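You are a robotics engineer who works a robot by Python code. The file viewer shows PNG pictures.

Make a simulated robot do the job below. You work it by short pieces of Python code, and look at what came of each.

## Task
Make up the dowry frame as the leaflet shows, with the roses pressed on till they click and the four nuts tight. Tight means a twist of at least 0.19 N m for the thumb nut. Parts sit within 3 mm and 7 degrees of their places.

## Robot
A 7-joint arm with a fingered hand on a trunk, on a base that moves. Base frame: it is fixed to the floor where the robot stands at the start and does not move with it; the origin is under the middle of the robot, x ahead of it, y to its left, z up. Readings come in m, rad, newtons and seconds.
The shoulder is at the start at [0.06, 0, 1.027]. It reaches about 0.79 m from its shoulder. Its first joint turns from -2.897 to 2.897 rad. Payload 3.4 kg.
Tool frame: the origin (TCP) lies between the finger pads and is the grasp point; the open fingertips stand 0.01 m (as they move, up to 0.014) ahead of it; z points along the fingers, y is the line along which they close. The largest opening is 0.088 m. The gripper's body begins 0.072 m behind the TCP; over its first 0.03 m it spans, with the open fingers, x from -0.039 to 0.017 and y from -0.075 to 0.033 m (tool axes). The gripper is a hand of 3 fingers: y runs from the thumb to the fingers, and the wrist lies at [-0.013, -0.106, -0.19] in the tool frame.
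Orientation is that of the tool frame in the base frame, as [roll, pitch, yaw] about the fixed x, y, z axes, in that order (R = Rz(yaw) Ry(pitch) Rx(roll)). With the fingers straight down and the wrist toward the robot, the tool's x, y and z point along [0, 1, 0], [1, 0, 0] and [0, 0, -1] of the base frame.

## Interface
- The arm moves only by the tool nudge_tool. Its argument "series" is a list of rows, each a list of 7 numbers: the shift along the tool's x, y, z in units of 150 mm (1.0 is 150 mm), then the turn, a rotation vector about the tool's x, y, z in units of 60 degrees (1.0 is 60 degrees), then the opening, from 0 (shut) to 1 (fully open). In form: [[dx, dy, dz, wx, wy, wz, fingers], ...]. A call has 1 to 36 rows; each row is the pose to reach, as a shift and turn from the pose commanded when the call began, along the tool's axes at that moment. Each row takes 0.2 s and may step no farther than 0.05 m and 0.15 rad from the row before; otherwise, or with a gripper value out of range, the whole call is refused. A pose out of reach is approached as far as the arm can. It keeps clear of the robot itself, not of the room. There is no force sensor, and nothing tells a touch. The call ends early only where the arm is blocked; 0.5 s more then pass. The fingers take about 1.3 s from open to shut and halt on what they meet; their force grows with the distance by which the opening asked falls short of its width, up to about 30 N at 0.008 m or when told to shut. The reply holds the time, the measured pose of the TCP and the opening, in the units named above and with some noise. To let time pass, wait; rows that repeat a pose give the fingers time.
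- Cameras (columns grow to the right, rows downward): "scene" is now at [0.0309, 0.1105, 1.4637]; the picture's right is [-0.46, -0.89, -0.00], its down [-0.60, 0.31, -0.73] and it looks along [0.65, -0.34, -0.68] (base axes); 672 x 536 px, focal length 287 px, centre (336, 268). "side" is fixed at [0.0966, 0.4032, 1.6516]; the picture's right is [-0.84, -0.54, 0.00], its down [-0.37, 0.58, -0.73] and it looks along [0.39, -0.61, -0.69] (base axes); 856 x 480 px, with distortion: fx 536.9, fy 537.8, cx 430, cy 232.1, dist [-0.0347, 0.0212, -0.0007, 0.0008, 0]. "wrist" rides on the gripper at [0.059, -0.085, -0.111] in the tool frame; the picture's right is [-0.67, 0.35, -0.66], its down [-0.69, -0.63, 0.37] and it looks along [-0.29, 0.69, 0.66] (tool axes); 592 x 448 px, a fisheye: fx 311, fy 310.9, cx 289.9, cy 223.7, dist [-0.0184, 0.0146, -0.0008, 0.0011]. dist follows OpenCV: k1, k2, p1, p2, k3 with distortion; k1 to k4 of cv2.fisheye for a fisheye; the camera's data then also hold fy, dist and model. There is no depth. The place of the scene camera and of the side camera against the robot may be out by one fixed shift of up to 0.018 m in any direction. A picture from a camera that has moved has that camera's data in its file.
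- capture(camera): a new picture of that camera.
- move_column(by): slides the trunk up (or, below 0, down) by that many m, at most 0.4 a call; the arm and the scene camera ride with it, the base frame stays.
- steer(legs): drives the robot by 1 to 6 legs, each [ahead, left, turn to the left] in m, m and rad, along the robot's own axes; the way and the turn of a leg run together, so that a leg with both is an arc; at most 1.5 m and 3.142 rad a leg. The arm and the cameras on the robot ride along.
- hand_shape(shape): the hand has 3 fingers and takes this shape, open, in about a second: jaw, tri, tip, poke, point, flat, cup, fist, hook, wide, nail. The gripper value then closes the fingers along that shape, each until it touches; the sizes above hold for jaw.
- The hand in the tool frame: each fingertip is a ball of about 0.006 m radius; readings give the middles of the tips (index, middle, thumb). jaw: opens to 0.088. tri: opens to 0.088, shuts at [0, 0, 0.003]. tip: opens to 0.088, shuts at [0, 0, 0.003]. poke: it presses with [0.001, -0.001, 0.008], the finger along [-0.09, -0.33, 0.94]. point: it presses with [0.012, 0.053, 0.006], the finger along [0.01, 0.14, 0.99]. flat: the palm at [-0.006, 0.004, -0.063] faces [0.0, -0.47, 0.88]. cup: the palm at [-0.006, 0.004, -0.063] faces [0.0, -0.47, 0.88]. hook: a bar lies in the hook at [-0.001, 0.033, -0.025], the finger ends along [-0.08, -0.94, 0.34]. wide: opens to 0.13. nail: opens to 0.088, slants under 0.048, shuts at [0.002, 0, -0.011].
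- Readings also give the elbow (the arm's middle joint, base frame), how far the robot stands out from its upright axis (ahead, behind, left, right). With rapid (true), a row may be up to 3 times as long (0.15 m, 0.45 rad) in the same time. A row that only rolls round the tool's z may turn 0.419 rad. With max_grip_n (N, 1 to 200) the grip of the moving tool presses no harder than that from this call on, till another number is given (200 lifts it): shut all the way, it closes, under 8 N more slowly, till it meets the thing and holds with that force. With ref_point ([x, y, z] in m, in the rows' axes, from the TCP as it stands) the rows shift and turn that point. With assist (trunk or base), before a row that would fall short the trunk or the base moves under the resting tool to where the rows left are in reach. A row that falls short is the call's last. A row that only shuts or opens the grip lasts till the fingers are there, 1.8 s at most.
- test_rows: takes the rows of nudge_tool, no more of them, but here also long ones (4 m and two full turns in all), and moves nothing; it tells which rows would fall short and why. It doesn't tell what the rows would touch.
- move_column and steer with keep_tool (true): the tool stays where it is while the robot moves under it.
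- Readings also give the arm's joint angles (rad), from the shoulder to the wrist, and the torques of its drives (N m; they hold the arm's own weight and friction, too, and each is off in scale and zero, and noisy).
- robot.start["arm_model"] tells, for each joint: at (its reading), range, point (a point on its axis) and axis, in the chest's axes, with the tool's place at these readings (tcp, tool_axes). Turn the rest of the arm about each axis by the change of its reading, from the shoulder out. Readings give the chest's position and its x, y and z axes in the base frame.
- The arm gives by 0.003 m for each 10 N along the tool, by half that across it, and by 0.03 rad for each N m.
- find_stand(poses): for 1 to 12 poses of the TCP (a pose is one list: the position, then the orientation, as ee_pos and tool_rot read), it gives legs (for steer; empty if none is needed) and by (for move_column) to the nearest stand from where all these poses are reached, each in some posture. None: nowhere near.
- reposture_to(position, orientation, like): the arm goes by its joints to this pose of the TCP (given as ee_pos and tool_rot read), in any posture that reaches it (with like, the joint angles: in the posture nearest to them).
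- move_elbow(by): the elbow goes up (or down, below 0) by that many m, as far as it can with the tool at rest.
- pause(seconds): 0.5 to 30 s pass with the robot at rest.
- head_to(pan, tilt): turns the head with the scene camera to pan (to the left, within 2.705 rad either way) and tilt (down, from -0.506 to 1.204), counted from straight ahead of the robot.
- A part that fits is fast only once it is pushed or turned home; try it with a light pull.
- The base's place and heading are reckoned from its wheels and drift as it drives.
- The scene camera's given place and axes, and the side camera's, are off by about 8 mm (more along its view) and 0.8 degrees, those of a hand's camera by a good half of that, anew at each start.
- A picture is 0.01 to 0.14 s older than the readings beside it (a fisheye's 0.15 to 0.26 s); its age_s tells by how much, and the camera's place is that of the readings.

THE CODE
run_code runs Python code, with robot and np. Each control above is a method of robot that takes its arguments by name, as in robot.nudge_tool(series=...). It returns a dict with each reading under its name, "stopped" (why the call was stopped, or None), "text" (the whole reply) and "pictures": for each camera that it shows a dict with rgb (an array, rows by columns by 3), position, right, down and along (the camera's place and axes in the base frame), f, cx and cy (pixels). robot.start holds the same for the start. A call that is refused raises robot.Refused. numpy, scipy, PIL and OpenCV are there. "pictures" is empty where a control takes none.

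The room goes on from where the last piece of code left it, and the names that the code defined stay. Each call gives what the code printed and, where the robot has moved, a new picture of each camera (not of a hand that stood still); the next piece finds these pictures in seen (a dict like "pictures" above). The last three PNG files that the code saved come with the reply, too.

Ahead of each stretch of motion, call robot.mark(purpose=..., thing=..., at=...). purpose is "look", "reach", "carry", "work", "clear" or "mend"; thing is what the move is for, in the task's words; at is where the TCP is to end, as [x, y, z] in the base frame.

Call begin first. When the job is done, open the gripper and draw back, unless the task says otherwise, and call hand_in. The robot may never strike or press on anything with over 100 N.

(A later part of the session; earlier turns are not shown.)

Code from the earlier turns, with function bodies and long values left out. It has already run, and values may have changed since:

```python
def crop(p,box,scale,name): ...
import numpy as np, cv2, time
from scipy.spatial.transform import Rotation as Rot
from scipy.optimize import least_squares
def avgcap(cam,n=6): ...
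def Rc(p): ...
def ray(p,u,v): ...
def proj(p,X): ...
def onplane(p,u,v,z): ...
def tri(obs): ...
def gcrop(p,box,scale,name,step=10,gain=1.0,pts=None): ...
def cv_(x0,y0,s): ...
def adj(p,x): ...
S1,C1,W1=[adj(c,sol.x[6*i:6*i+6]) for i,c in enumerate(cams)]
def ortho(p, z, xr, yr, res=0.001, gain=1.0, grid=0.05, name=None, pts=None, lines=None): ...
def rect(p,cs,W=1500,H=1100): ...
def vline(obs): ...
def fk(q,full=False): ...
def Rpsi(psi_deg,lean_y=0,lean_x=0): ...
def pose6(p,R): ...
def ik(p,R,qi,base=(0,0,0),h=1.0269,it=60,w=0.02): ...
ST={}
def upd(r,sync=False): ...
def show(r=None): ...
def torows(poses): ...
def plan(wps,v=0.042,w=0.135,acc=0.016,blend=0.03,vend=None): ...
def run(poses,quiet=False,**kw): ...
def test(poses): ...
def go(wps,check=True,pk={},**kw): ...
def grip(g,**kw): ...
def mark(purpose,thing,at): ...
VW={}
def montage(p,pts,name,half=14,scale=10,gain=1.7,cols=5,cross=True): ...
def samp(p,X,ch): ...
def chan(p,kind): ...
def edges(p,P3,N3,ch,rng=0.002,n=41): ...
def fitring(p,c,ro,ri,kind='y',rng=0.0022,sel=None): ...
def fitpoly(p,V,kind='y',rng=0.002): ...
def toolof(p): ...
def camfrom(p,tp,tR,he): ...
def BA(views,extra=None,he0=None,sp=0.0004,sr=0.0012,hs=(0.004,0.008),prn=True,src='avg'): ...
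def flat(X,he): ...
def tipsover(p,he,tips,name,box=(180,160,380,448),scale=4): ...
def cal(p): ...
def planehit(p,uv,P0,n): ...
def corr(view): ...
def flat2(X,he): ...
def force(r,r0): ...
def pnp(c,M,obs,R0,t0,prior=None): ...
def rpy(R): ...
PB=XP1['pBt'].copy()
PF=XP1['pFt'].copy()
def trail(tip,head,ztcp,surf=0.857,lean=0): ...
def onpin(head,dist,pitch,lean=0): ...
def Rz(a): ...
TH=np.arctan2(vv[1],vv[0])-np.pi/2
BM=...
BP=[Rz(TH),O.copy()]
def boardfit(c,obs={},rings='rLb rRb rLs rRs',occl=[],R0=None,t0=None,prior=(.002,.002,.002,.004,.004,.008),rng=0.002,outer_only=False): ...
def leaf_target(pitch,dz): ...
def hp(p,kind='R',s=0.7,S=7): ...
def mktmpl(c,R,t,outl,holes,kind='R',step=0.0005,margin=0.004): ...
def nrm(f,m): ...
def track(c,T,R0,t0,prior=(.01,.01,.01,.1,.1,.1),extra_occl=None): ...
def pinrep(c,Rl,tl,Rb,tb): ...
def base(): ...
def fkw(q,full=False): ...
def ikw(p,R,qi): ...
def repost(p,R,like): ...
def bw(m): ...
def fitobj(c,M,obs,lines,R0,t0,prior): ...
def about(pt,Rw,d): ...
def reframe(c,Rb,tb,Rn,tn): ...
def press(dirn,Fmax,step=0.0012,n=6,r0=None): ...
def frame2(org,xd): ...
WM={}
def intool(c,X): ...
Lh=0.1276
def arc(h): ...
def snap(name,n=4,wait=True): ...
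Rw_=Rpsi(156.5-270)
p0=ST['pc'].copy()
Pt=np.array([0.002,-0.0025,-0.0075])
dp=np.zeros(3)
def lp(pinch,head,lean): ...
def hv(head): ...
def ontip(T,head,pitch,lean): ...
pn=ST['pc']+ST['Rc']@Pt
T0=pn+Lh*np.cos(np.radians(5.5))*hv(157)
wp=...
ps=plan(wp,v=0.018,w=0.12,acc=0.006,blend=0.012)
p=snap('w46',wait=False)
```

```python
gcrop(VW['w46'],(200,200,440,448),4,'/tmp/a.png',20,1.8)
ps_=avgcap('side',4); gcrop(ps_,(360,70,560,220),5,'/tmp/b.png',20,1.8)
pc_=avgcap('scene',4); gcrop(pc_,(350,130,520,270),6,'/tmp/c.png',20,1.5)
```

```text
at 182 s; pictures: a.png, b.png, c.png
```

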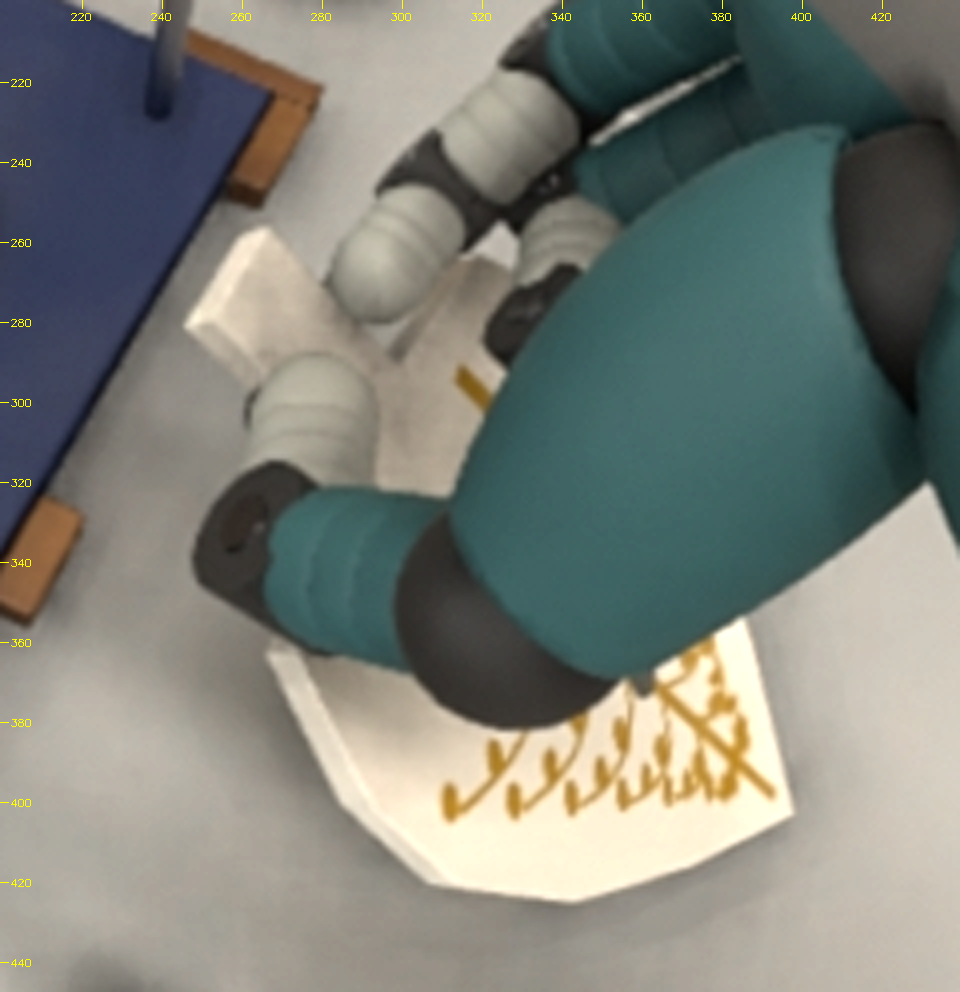

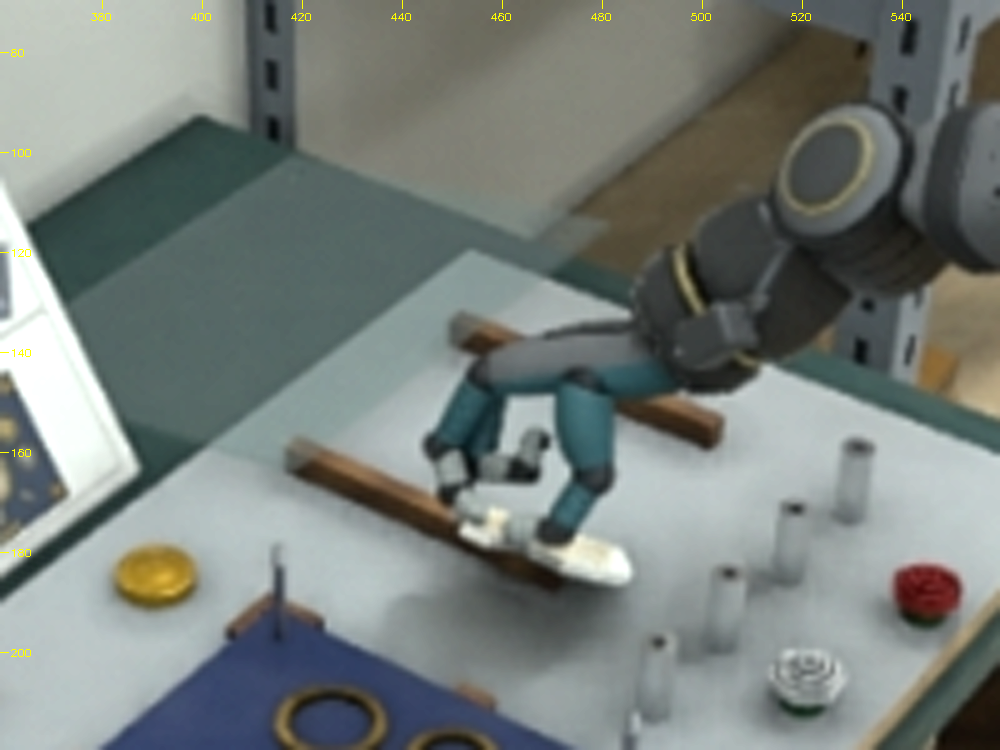

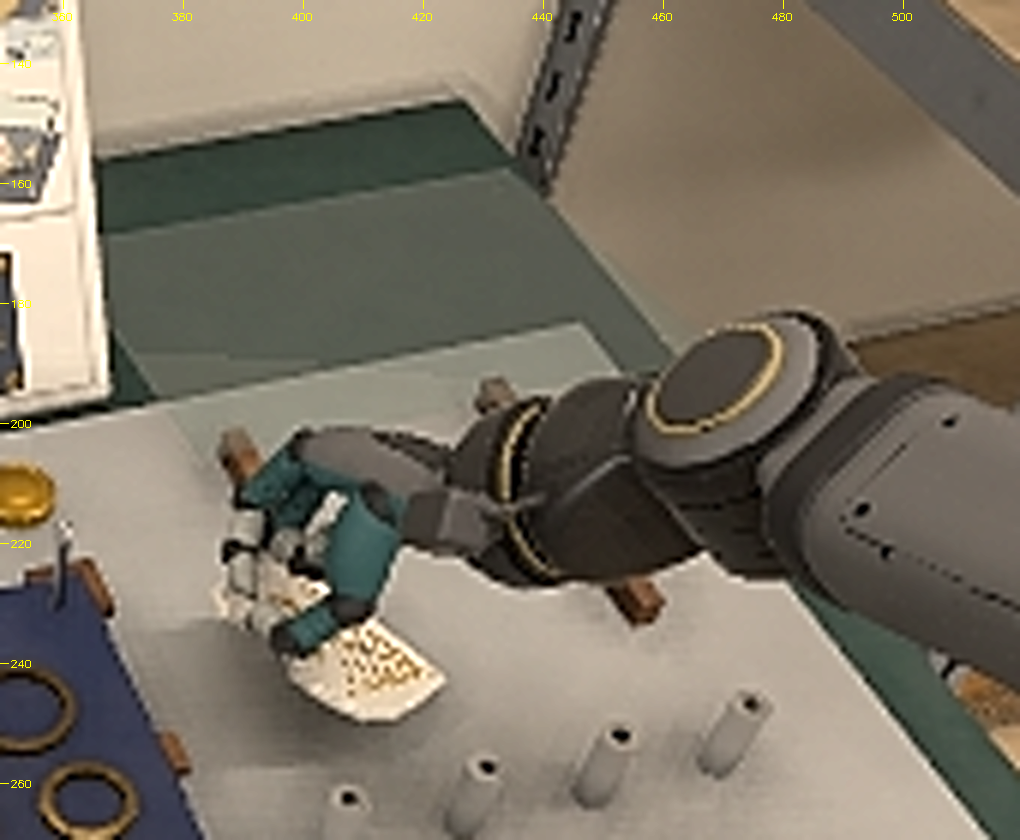

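```python
def leafintool(name,o,f,M=WM,xp=-0.053,pitch0=5):
    c=cal(VW[name]); o={k:f(*v) for k,v in o.items()}
    R0=c['tR']@np.diag([-1.,1,-1])@Rot.from_rotvec([0,np.radians(pitch0),0]).as_matrix(); t0=c['tp']+c['tR']@[0.002,-0.0025,-0.009]-R0@[xp,0,0]
    Rl,tl,res=pnp(c,M,o,R0,t0,prior=np.array([.004,.004,.004,.1,.1,.1])); print(res)
    print(name,'stem top in tool',np.round(intool(c,tl+Rl@[xp,0,0])*1e3,1),'rel rpy',rpy(np.diag([-1.,1,-1])@c['tR'].T@Rl),'world',np.round(tl,4),rpy(Rl),'tip',np.round(tl+Rl@M['tip'],4))
    return c,Rl,tl
leafintool('w45',dict(ep=(523,300),em=(463,397),np=(657,436),v2m=(629,882),v3m=(717,958),v4m=(830,969),tip=(1043,873),b1m=(706,875),b2m=(770,873),b3m=(826,869),vt=(1022,857),fp=(721,441)),cv_(140,180,4))
c,Rl,tl=leafintool('w46',dict(ep=(266,227),em=(203,321),np=(399,364),v2m=(364,799),v3m=(448,881),v4m=(572,902),tip=(794,812),b1m=(451,801),b2m=(514,799),b3m=(573,795),vt=(772,795),fp=(462,372)),cv_(200,200,4))
```

```text
{'ep': [0.3, 0.1], 'em': [1.7, -0.5], 'np': [-0.4, 0.3], 'v2m': [-0.2, 0.1], 'v3m': [-0.3, 0.8], 'v4m': [0.1, -0.2], 'tip': [-0.1, -0.0], 'b1m': [0.3, 1.3], 'b2m': [-0.1, -0.3], 'b3m': [0.0, -0.4], 'vt': [0.8, 0.0], 'fp': [-1.5, -0.2]}
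w45 stem top in tool [ 1.5 -3.4 -8.3] rel rpy [1.83 5.22 0.97] world [ 0.5973 -0.544   0.8677] [  2.02   5.1  157.57] tip [ 0.5287 -0.5156  0.861 ]
{'ep': [0.5, 0.2], 'em': [2.3, -1.0], 'np': [-0.3, 0.2], 'v2m': [0.1, 0.3], 'v3m': [1.5, 0.6], 'v4m': [0.0, -1.4], 'tip': [0.1, -0.1], 'b1m': [-1.4, 0.3], 'b2m': [-1.0, -0.5], 'b3m': [-1.2, 0.1], 'vt': [1.1, 0.0], 'fp': [-0.9, -0.5]}
w46 stem top in tool [ 1.1 -2.5 -4.2] rel rpy [ 1.31  3.92 -0.91] world [ 0.5351 -0.4546  0.8996] [  1.    33.92 -96.42] tip [ 0.5282 -0.5161  0.858 ]
at 182 s; pictures: none, as the robot has not moved
```

```python
p=snap('w47'); show()
def flow(n0,n1,pts,win=15):
    a0=cv2.cvtColor(VW[n0]['rgb'],cv2.COLOR_RGB2GRAY); a1=cv2.cvtColor(VW[n1]['rgb'],cv2.COLOR_RGB2GRAY)
    a1=np.clip(a1*(a0.mean()/a1.mean()),0,255).astype(np.uint8)
    P0=np.float32(pts).reshape(-1,1,2); P1,st,er=cv2.calcOpticalFlowPyrLK(a0,a1,P0,None,winSize=(win,win),maxLevel=2); return (P1-P0).reshape(-1,2)
print(np.round(flow('w46','w47',[(266,257),(247,280),(315,293),(313,400),(398,403),(343,425),(279,222),(220,328)]),2))
gcrop(VW['w47'],(235,235,335,335),10,'/tmp/a.png',10,1.8)
gcrop(VW['w45'],(235,235,335,335),10,'/tmp/b.png',10,2.0)
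```

```text
t 182.2 stop None p [0.5428, -0.4106, 0.9256] err mm [-0.2 -0.5  2.1] deg [ 0.   -0.23  0.05] gap 0.0058 tips [[0.0029, 0.0081, -0.0094], [-0.0067, -0.0031, -0.0476], [0.0024, -0.0127, -0.011]]
   q [1.791, 0.819, 1.351, 2.009, -0.068, 0.571, -0.428] tau [-0.13, -6.37, 5.11, -3.04, 0.31, -0.22, 0.02] base [0.109, -0.2492, -0.075] chest z 1.0255
[[ 0.14  0.19]
 [ 0.3  -0.47]
 [ 0.06  0.26]
 [-0.6   0.55]
 [-0.23  1.37]
 [-0.5   0.82]
 [ 0.37  0.36]
 [ 0.72  0.78]]
at 182 s; pictures: scene, wrist, side, a.png, b.png
```

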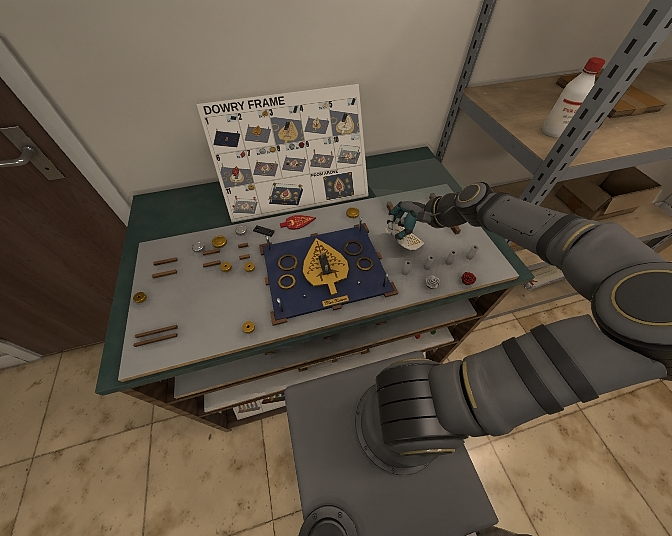

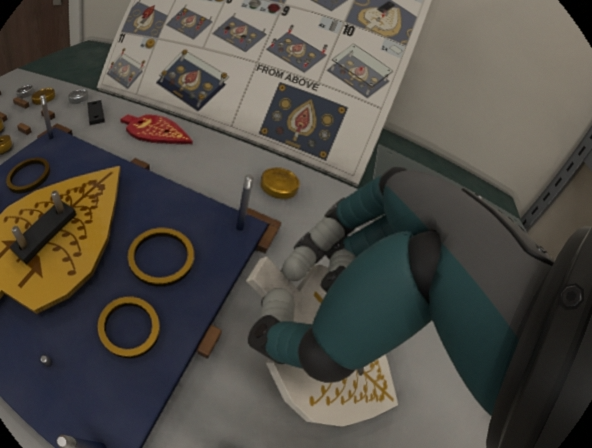

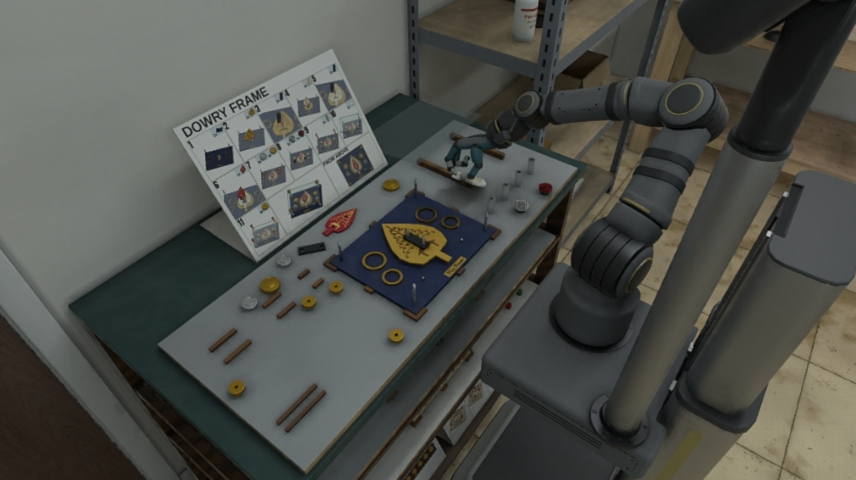

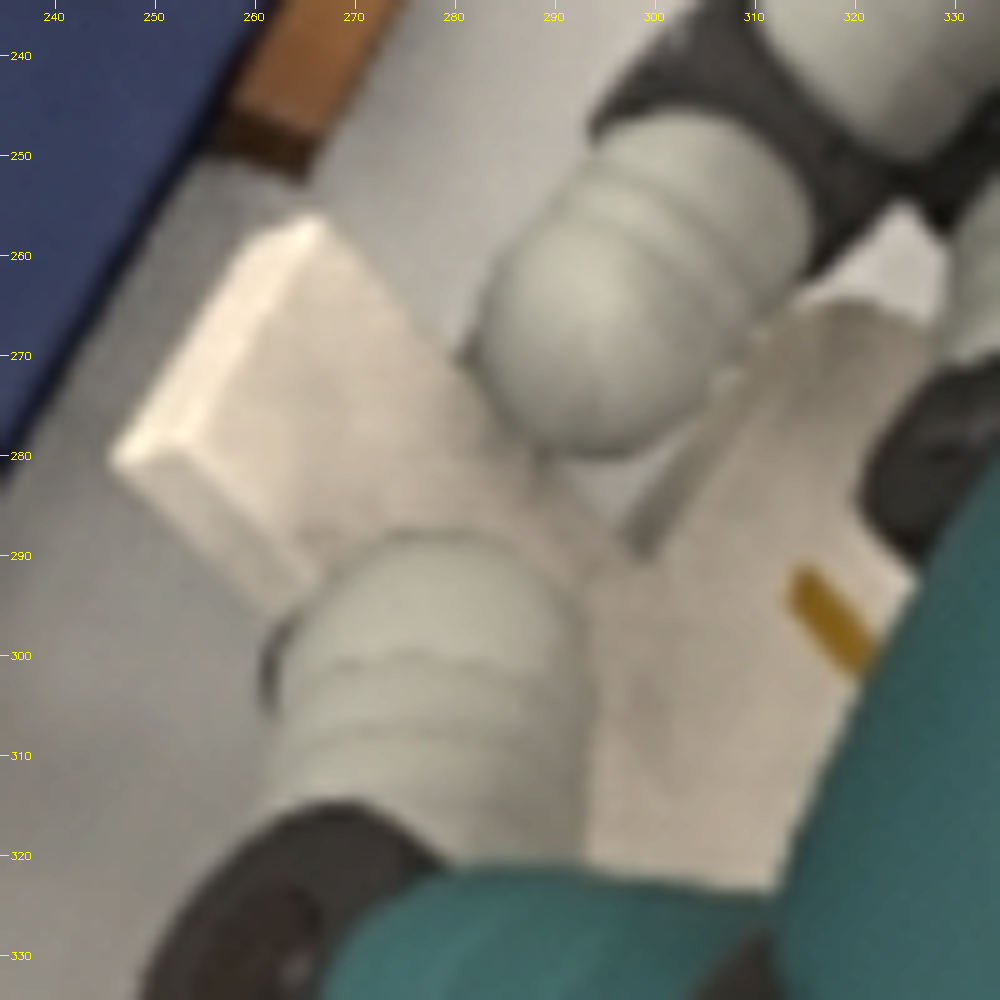

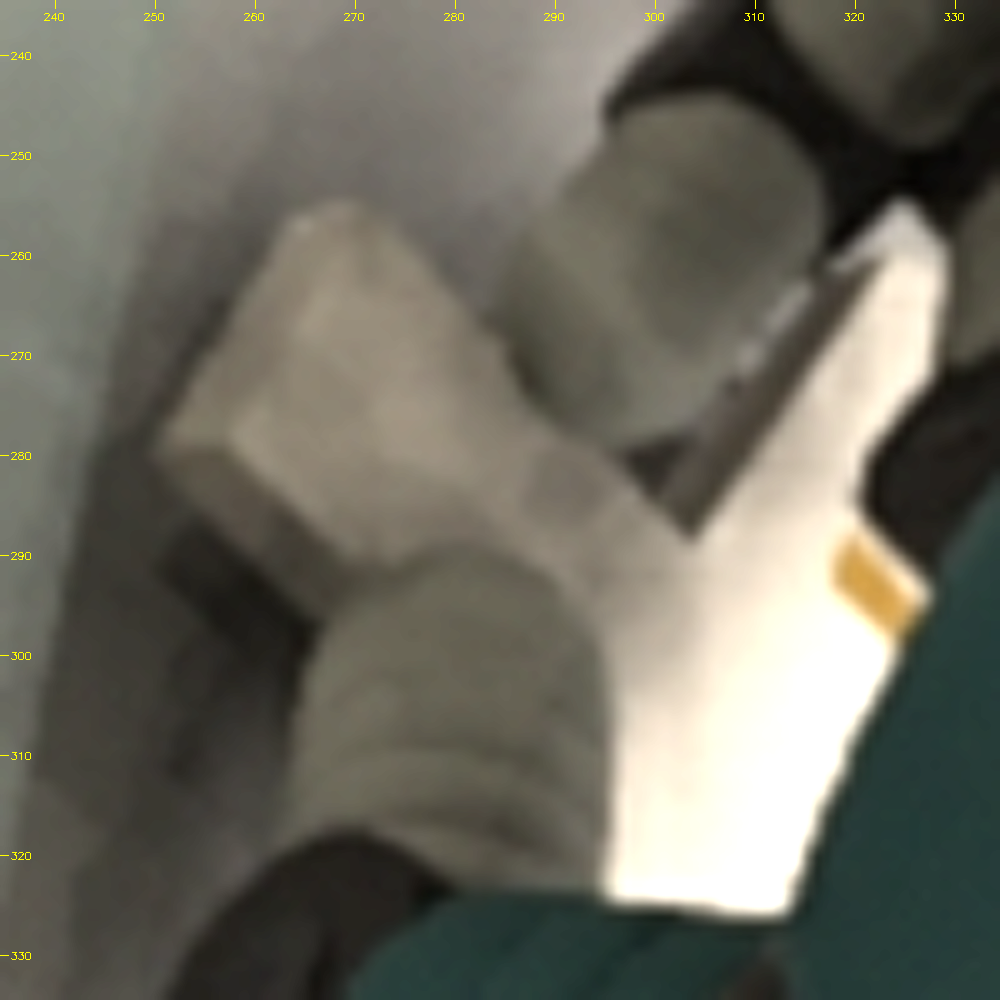

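```python
Pt=np.array([0.002,-0.0025,-0.005])
def onp(head,d,pitch,lean): return lp(np.r_[(PB-d*hv(head))[:2],0.9015+d*np.tan(np.radians(pitch))+0.002],head,lean)
HB=360+np.degrees(TH) if abs(TH)<1 else 360+TH
print(HB)
wp=[lp([0.551,-0.31,0.931],265.5,28),onp(266,0.052,27,24),onp(275,0.057,25,22),onp(292,0.059,22,19),onp(310,0.060,19,16),onp(328,0.061,16,13),onp(344,0.061,13,10),onp(HB+0.9,0.062,10,7)]
ps=plan(wp,v=0.02,w=0.11,acc=0.005,blend=0.012); ok=test(ps)
for P_,R_,_ in wp: print(np.round(P_,3),np.round(np.linalg.norm(P_+R_@[-0.013,-0.106,-0.19]-[0.168,-0.254,1.026]),3))
```

```text
356.14296084732007
30 rows: every row is in reach
fingertips at the last pose, as now bent (base frame): [[0.494, -0.223, 0.92], [0.508, -0.235, 0.957], [0.493, -0.244, 0.922]]
[ 0.554 -0.31   0.926] 0.315
[ 0.562 -0.185  0.925] 0.29
[ 0.553 -0.18   0.925] 0.296
[ 0.536 -0.181  0.922] 0.308
[ 0.519 -0.19   0.919] 0.324
[ 0.506 -0.203  0.916] 0.343
[ 0.499 -0.218  0.912] 0.361
[ 0.495 -0.231  0.909] 0.374
at 182 s; pictures: scene, wrist, side
```

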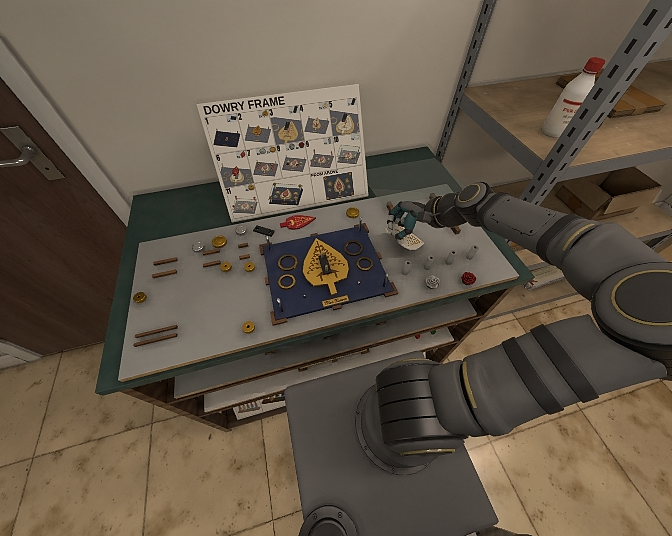

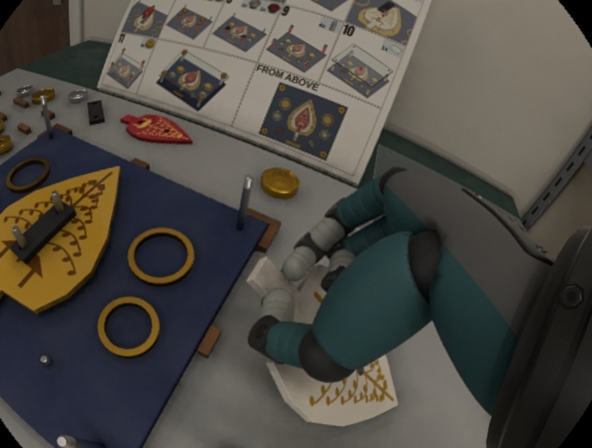

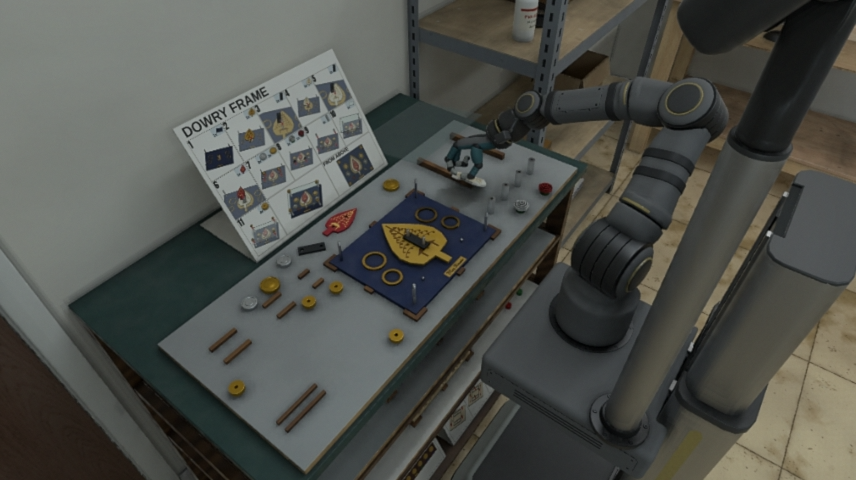

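```python
r=run(ps)
p=snap('w48'); show(); gcrop(p,(200,200,440,448),4,'/tmp/a.png',20,1.5)
```

```text
t 188.5 stop None p [0.4952, -0.2307, 0.912] err mm [0.  0.5 2.8] deg [-0.04 -0.07 -0.17] gap 0.0 tips [[0.0029, 0.0016, -0.0101], [-0.0084, -0.0024, -0.0483], [0.0021, -0.0054, -0.0127]]
   q [1.288, 1.011, 1.501, 1.967, -0.391, 1.115, -1.208] tau [-0.58, -6.4, 5.45, -2.51, 0.36, 0.01, -0.01] base [0.109, -0.2492, -0.075] chest z 1.0255
t 189.0 stop None p [0.4952, -0.2308, 0.9119] err mm [0.  0.4 2.7] deg [-0.03  0.05 -0.17] gap 0.0 tips [[0.0029, 0.0016, -0.0101], [-0.0084, -0.0024, -0.0483], [0.0021, -0.0054, -0.0127]]
   q [1.288, 1.011, 1.499, 1.967, -0.391, 1.115, -1.206] tau [-0.07, -7.07, 5.72, -2.2, 0.43, -0.08, 0.04] base [0.109, -0.2492, -0.075] chest z 1.0255
at 189 s; pictures: scene, wrist, side, a.png
```

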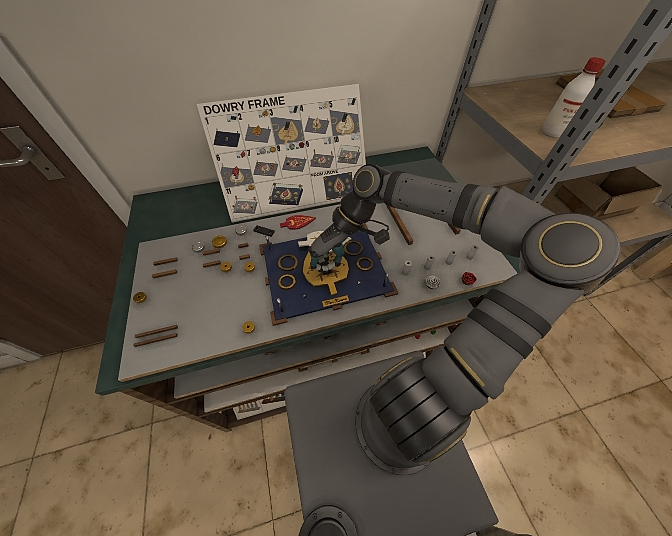

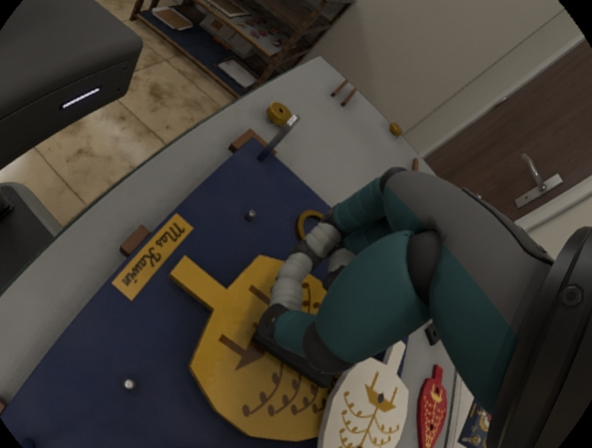

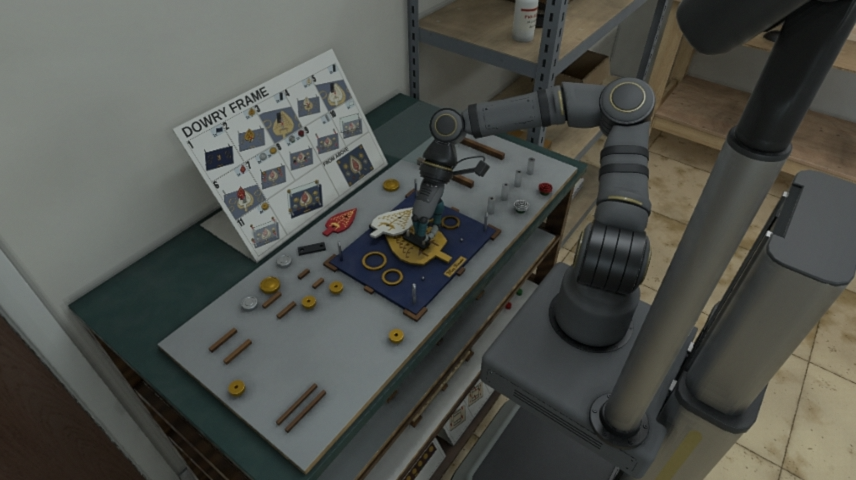

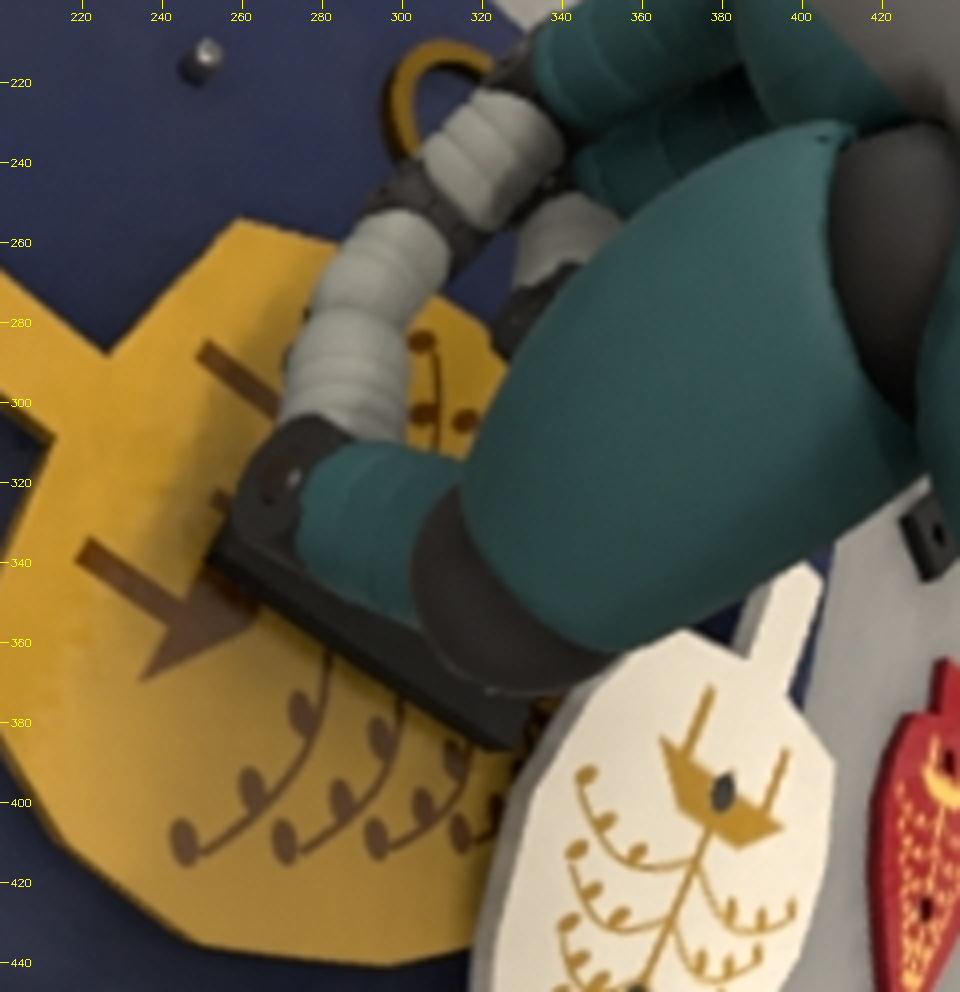

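```python
gcrop(VW['w48'],(305,325,445,448),8,'/tmp/a.png',10,1.3)
ps_=avgcap('side',4); gcrop(ps_,(340,180,480,290),7,'/tmp/b.png',10,1.5)
pc_=avgcap('scene',4); gcrop(pc_,(270,210,390,300),8,'/tmp/c.png',10,1.3)
```

```text
at 189 s; pictures: a.png, b.png, c.png
```

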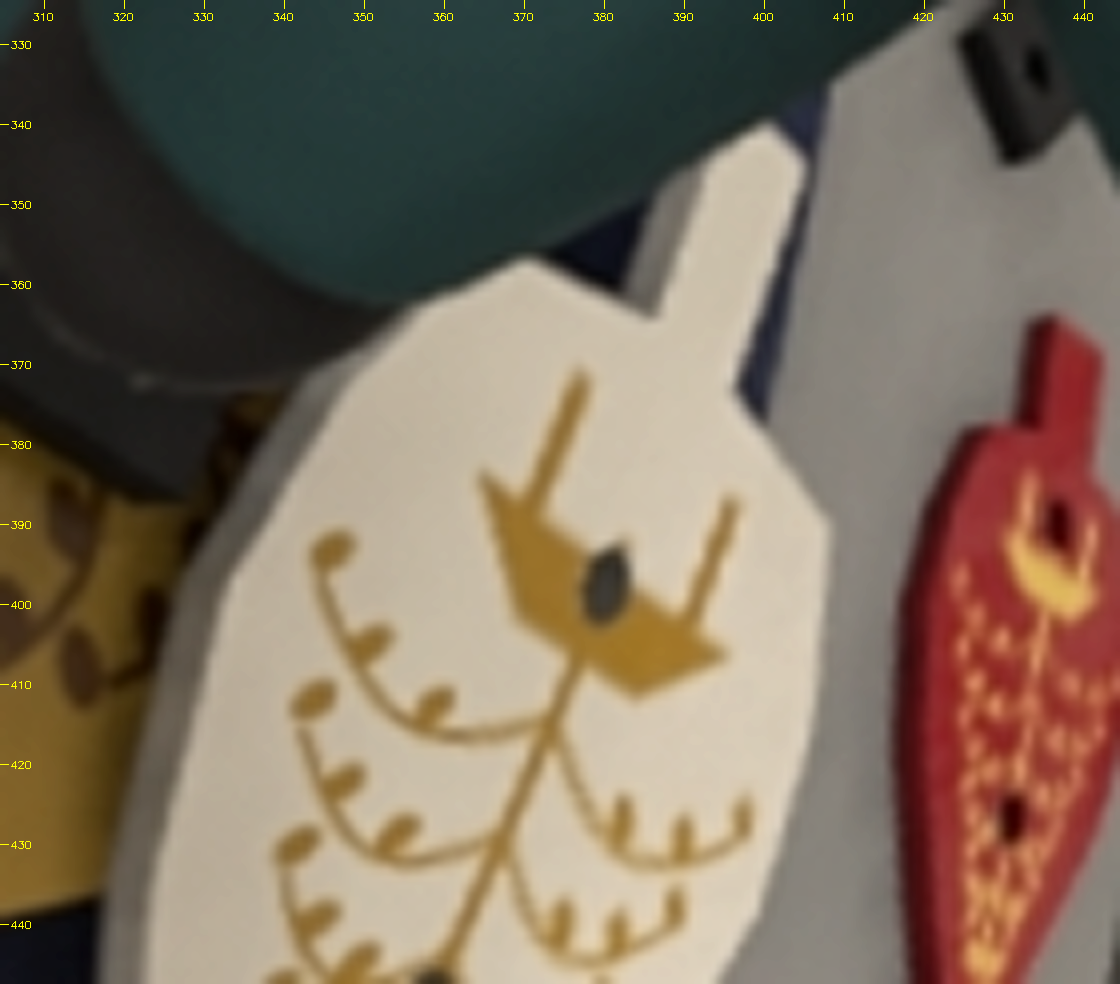

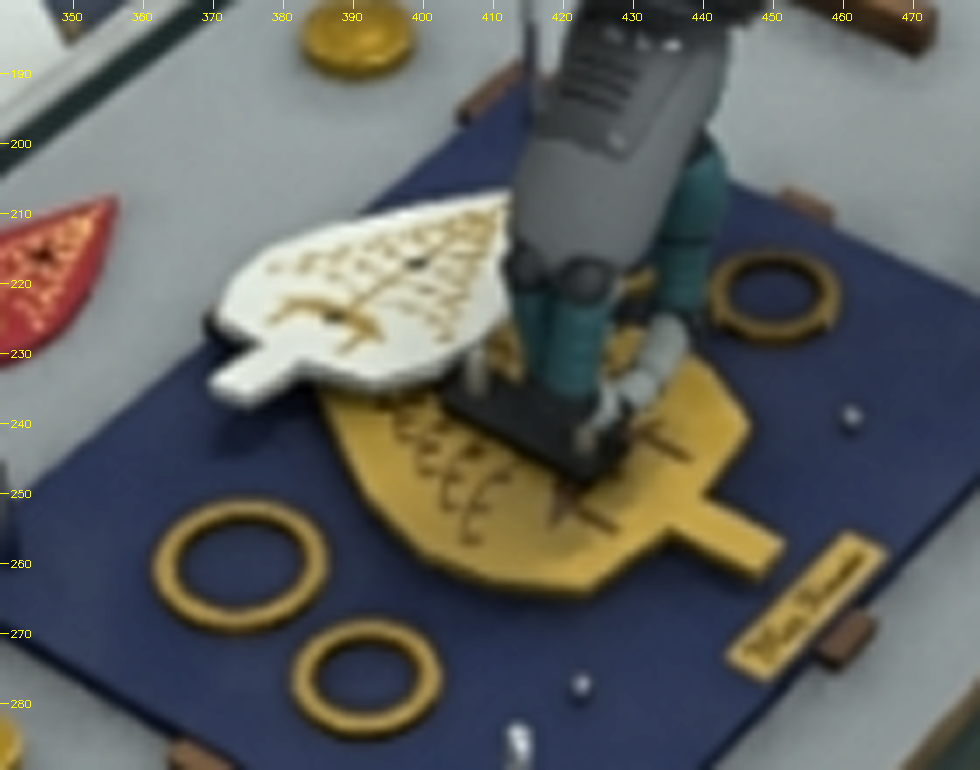

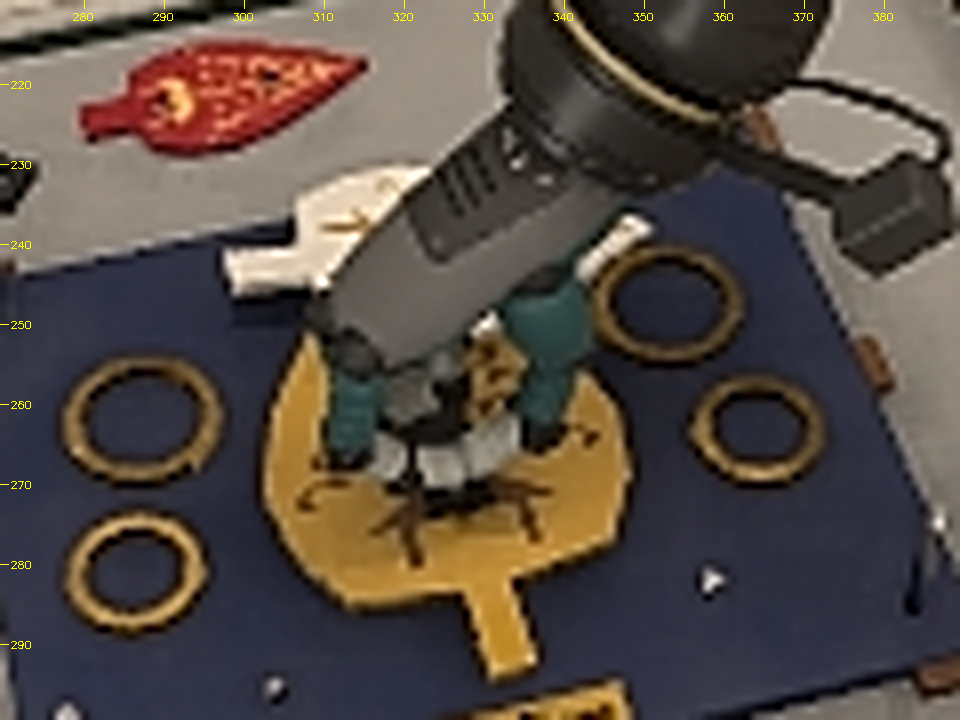

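```python
c=cal(VW['w48']); f=cv_(305,325,8)
o=dict(sp=(829,522),np=(737,390),ep=(807,163),nm=(656,318),sm=(526,258),v3m=(231,576),hl=(606,588),b1m=(332,552),b2m=(314,700),b3m=(297,846),b1p=(743,813),b2p=(676,906),fm=(582,372),fp=(733,499),vm=(483,472),vp=(727,656))
o={k:f(*v) for k,v in o.items()}
Rl,tl,res=pnp(c,WM,o,Rz(np.radians(258)) if abs(Rz(np.pi/2)[0,0])<1e-6 else Rz(258),np.array([0.61,-0.25,0.8787]),prior=np.array([.05,.05,.001,.03,.03,.3])); print(res)
print(tl,rpy(Rl),'pinch',tl+Rl@[-0.053,0,0],'tip',tl+Rl@WM['tip'],'dp',ST['pc']-c['tp'])
s=dict(S1); s['rgb']=ps_['rgb']; f=cv_(340,180,7)
for k,v in dict(hl=(334,316),hu=(415,264),em=(247,403),ep=(207,378)).items(): print(k,np.round(onplane(s,*f(*v),0.8787),4),np.round(tl+Rl@WM[k],4))
print('in board',np.round(BP[0].T@(tl-BP[1])*1e3,1),np.round(BP[0].T@(tl+Rl@[-0.053,0,0]-BP[1])*1e3,1))
print({k:np.round(v*1e3,1) for k,v in BM.items()})
```

```text
{'sp': [-0.1, 0.3], 'np': [-0.6, -0.2], 'ep': [0.1, 0.1], 'nm': [0.1, 0.4], 'sm': [-3.2, -1.7], 'v3m': [-0.1, 1.7], 'hl': [0.1, -0.2], 'b1m': [-0.2, 0.2], 'b2m': [0.5, -0.1], 'b3m': [0.2, -0.2], 'b1p': [-0.2, 0.9], 'b2p': [-0.3, -0.3], 'fm': [0.5, 0.6], 'fp': [0.3, 0.1], 'vm': [-0.6, -0.8], 'vp': [0.8, -0.4]}
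[ 0.60801946 -0.26006342  0.87968837] [ -6.9    8.62 -94.26] pinch [ 0.61190854 -0.20780664  0.88763213] tip [ 0.6025454  -0.33361732  0.86850716] dp [-0.000312   -0.00110727 -0.00170589]
hl [ 0.6062 -0.2459  0.8787] [ 0.6095 -0.2402  0.8827]
hu [ 0.599  -0.2781  0.8787] [ 0.6065 -0.2799  0.8767]
em [ 0.6059 -0.2017  0.8787] [ 0.6061 -0.1934  0.8906]
ep [ 0.6221 -0.2038  0.8787] [ 0.6198 -0.1942  0.8889]
in board [ 73.1 -19.7  13.7] [73.4 32.7 21.6]
{'FLt': array([-91. , 121.8,  50.8]), 'BLt': array([ 91. , 121.8,  50.8]), 'FRt': array([ -91. , -121.8,   50.8]), 'BRt': array([  91. , -121.8,   50.8]), 'FLb': array([-91. , 121.8,   0. ]), 'BLb': array([ 91. , 121.8,   0. ]), 'FRb': array([ -91. , -121.8,    0. ]), 'BRb': array([  91. , -121.8,    0. ]), 'stL': array([-68.6,  66.2,   4.5]), 'stR': array([-68.6, -66.2,   4.5]), 'rLb': array([37. , 85.7,  4.1]), 'rRb': array([ 37. , -85.7,   4.1]), 'rLs': array([-19. ,  98. ,   4.1]), 'rRs': array([-19. , -98. ,   4.1]), 'pBt': array([19.2,  0. , 33.2]), 'pFt': array([-21. ,   0. ,  33.2]), 'np1': array([-91.7,  30. ,   0. ]), 'np2': array([-91.7, -30. ,   0. ]), 'np3': array([-105.8,  -30. ,    0. ]), 'np4': array([-105.8,   30. ,    0. ]), 'pd1': array([31.3, 14.1,  4.5]), 'pd2': array([ 31.3, -14.1,   4.5]), 'pd3': array([-32.8, -14.1,   4.5]), 'pd4': array([-32.8,  14.1,   4.5])}
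at 189 s; pictures: none, as the robot has not moved
```

```python
def pnpm(views,M,R0,t0,prior):
    def res(x):
        R=Rot.from_rotvec(x[3:]).as_matrix()@R0; r=[]
        for c,obs,sg in views:
            ks=list(obs); r.append(((proj(c,np.array([M[k] for k in ks])@R.T+t0+x[:3])-np.array([obs[k] for k in ks]))/sg).ravel())
        return np.concatenate(r+[x/np.array(prior)])
    s=least_squares(res,np.zeros(6),loss='soft_l1',x_scale=1e-3); print(np.round(s.fun[:-6],1))
    return Rot.from_rotvec(s.x[3:]).as_matrix()@R0,t0+s.x[:3]
o.pop('sm'); 
Rl,tl=pnpm([(c,o,0.4)],WM,Rl,tl,[.05,.05,.05,.3,.3,.3])
print(tl,rpy(Rl),'pinch',tl+Rl@[-0.053,0,0],'tip',tl+Rl@WM['tip'])
f=cv_(340,180,7); os_={k:f(*v) for k,v in dict(hl=(334,316),hu=(415,264),em=(247,398),ep=(207,376),nm=(298,365),np=(258,346)).items()}
Rl2,tl2=pnpm([(c,o,0.4),(s,os_,0.6)],WM,Rl,tl,[.05,.05,.05,.3,.3,.3])
print(tl2,rpy(Rl2),'pinch',tl2+Rl2@[-0.053,0,0],'tip',tl2+Rl2@WM['tip'])
X=np.array(list(WM.values()))@Rl2.T+tl2
gcrop(s,(340,180,480,290),7,'/tmp/b.png',10,1.5,pts=np.vstack([proj(s,X),proj(s,np.array([bw(BM[k]) if np.abs(BM[k]).max()<1 else 0 for k in ['pBt','pFt','rLb','rLs','stL','stR']]))]))
for k in ['v2m','v3m','v4m','v5m','v3p','v2p','tip']: print(k,np.round(BP[0].T@(tl2+Rl2@WM[k]-BP[1])*1e3,1))
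```

```text
[-0.3  0.7 -1.5 -0.9  0.  -0.2  0.1  0.6 -0.5  3.8  0.3 -0.6 -0.6  0.1
  1.1 -0.5  0.4 -0.3 -0.4  2.6 -0.7 -0.1  1.1  1.   0.6  0.  -1.5 -2.6
  2.  -0.8]
[ 0.60712343 -0.2603875   0.88053078] [ -7.01   8.34 -94.37] pinch [ 0.61111552 -0.2080996   0.88821446] tip [ 0.60150438 -0.33398518  0.86971565]
[-0.6  0.7 -1.7 -1.4 -0.3 -1.1  0.  -0.2 -0.8  3.5  0.3 -0.7 -0.7 -0.3
  1.  -0.3  0.2  0.5 -0.6  3.5 -0.9  1.   1.   0.3  0.4 -0.1 -1.5 -3.1
  1.8 -0.5 -3.  -1.7 -1.9 -2.9 -3.  -2.6 -2.  -0.9 -2.1 -3.5 -1.3 -2.5]
[ 0.60548623 -0.26105998  0.88206676] [ -7.37   7.93 -94.46] pinch [ 0.60957188 -0.2087265   0.88938212] tip [ 0.59973548 -0.33472182  0.87177004]
v2m [31.6 -0.7 23.9]
v3m [ 28.8 -19.4  21.7]
v4m [ 35.6 -41.9  17.6]
v5m [ 50.6 -67.   12.2]
v3p [112.5 -18.8  11. ]
v2p [110.1  -0.2  13.9]
tip [ 69.8 -94.7   5.8]
at 189 s; pictures: b.png
```

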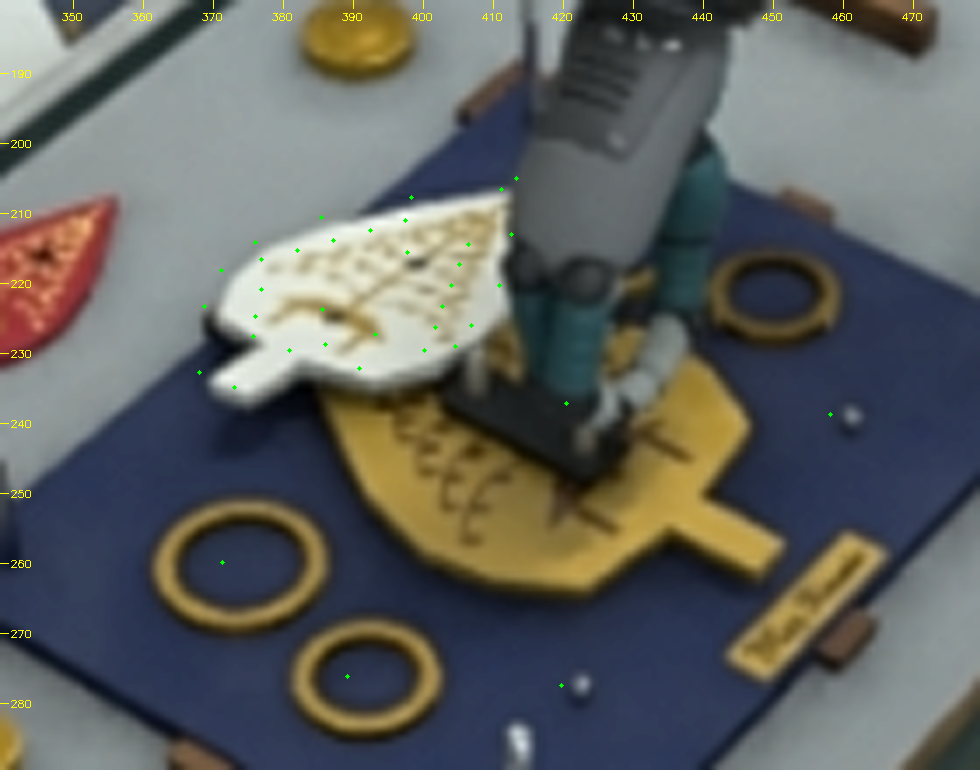

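```python
D=np.diag([-1.,1,-1])
Rle=Rot.from_euler('xyz',[-5.5,7,-94.3],degrees=True).as_matrix()
Rt=Rle@D; pin_=np.array([0.611,-0.208,0.886])
pg=pin_-Rt@[0.002,-0.002,-0.013]; print(pg)
mark('mend','white leaf',pg)
wp=[([0.51,-0.222,0.93],Rpsi(70,lean_y=7),0.1),([0.585,-0.205,0.925],Rpsi(10,lean_y=7),0.33),(pg-Rt[:,2]*0.025,Rt,0.33)]
r=go(wp,pk=dict(v=0.035,w=0.135,acc=0.012,blend=0.025))
p=snap('w49'); show(); gcrop(p,(180,200,440,448),4,'/tmp/a.png',20,1.3)
```

```text
[ 0.61171386 -0.20843948  0.8727223 ]
t 192.6 stop None p [0.6137, -0.2114, 0.8985] err mm [-0.2  0.2  1.1] deg [-0.2  -0.18 -0.24] gap 0.0282 tips [[0.0013, 0.0211, -0.0103], [-0.0076, -0.0027, -0.0389], [0.0008, -0.0213, -0.012]]
   q [0.463, 0.305, 0.627, 2.023, -0.4, 0.323, 0.471] tau [-0.13, -7.71, 1.32, -4.02, -0.06, -0.52, 0.02] base [0.109, -0.2492, -0.075] chest z 1.0258
t 193.1 stop None p [0.6144, -0.2103, 0.8986] err mm [0.5 1.3 1.2] deg [-0.2  -0.18 -0.18] gap 0.0282 tips [[0.0013, 0.0211, -0.0103], [-0.0076, -0.0027, -0.0389], [0.0008, -0.0213, -0.012]]
   q [0.459, 0.305, 0.625, 2.025, -0.401, 0.323, 0.475] tau [0.02, -7.31, 1.44, -4.29, 0.01, -0.43, 0.0] base [0.109, -0.2491, -0.075] chest z 1.0258
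at 193 s; pictures: scene, wrist, side, a.png
```

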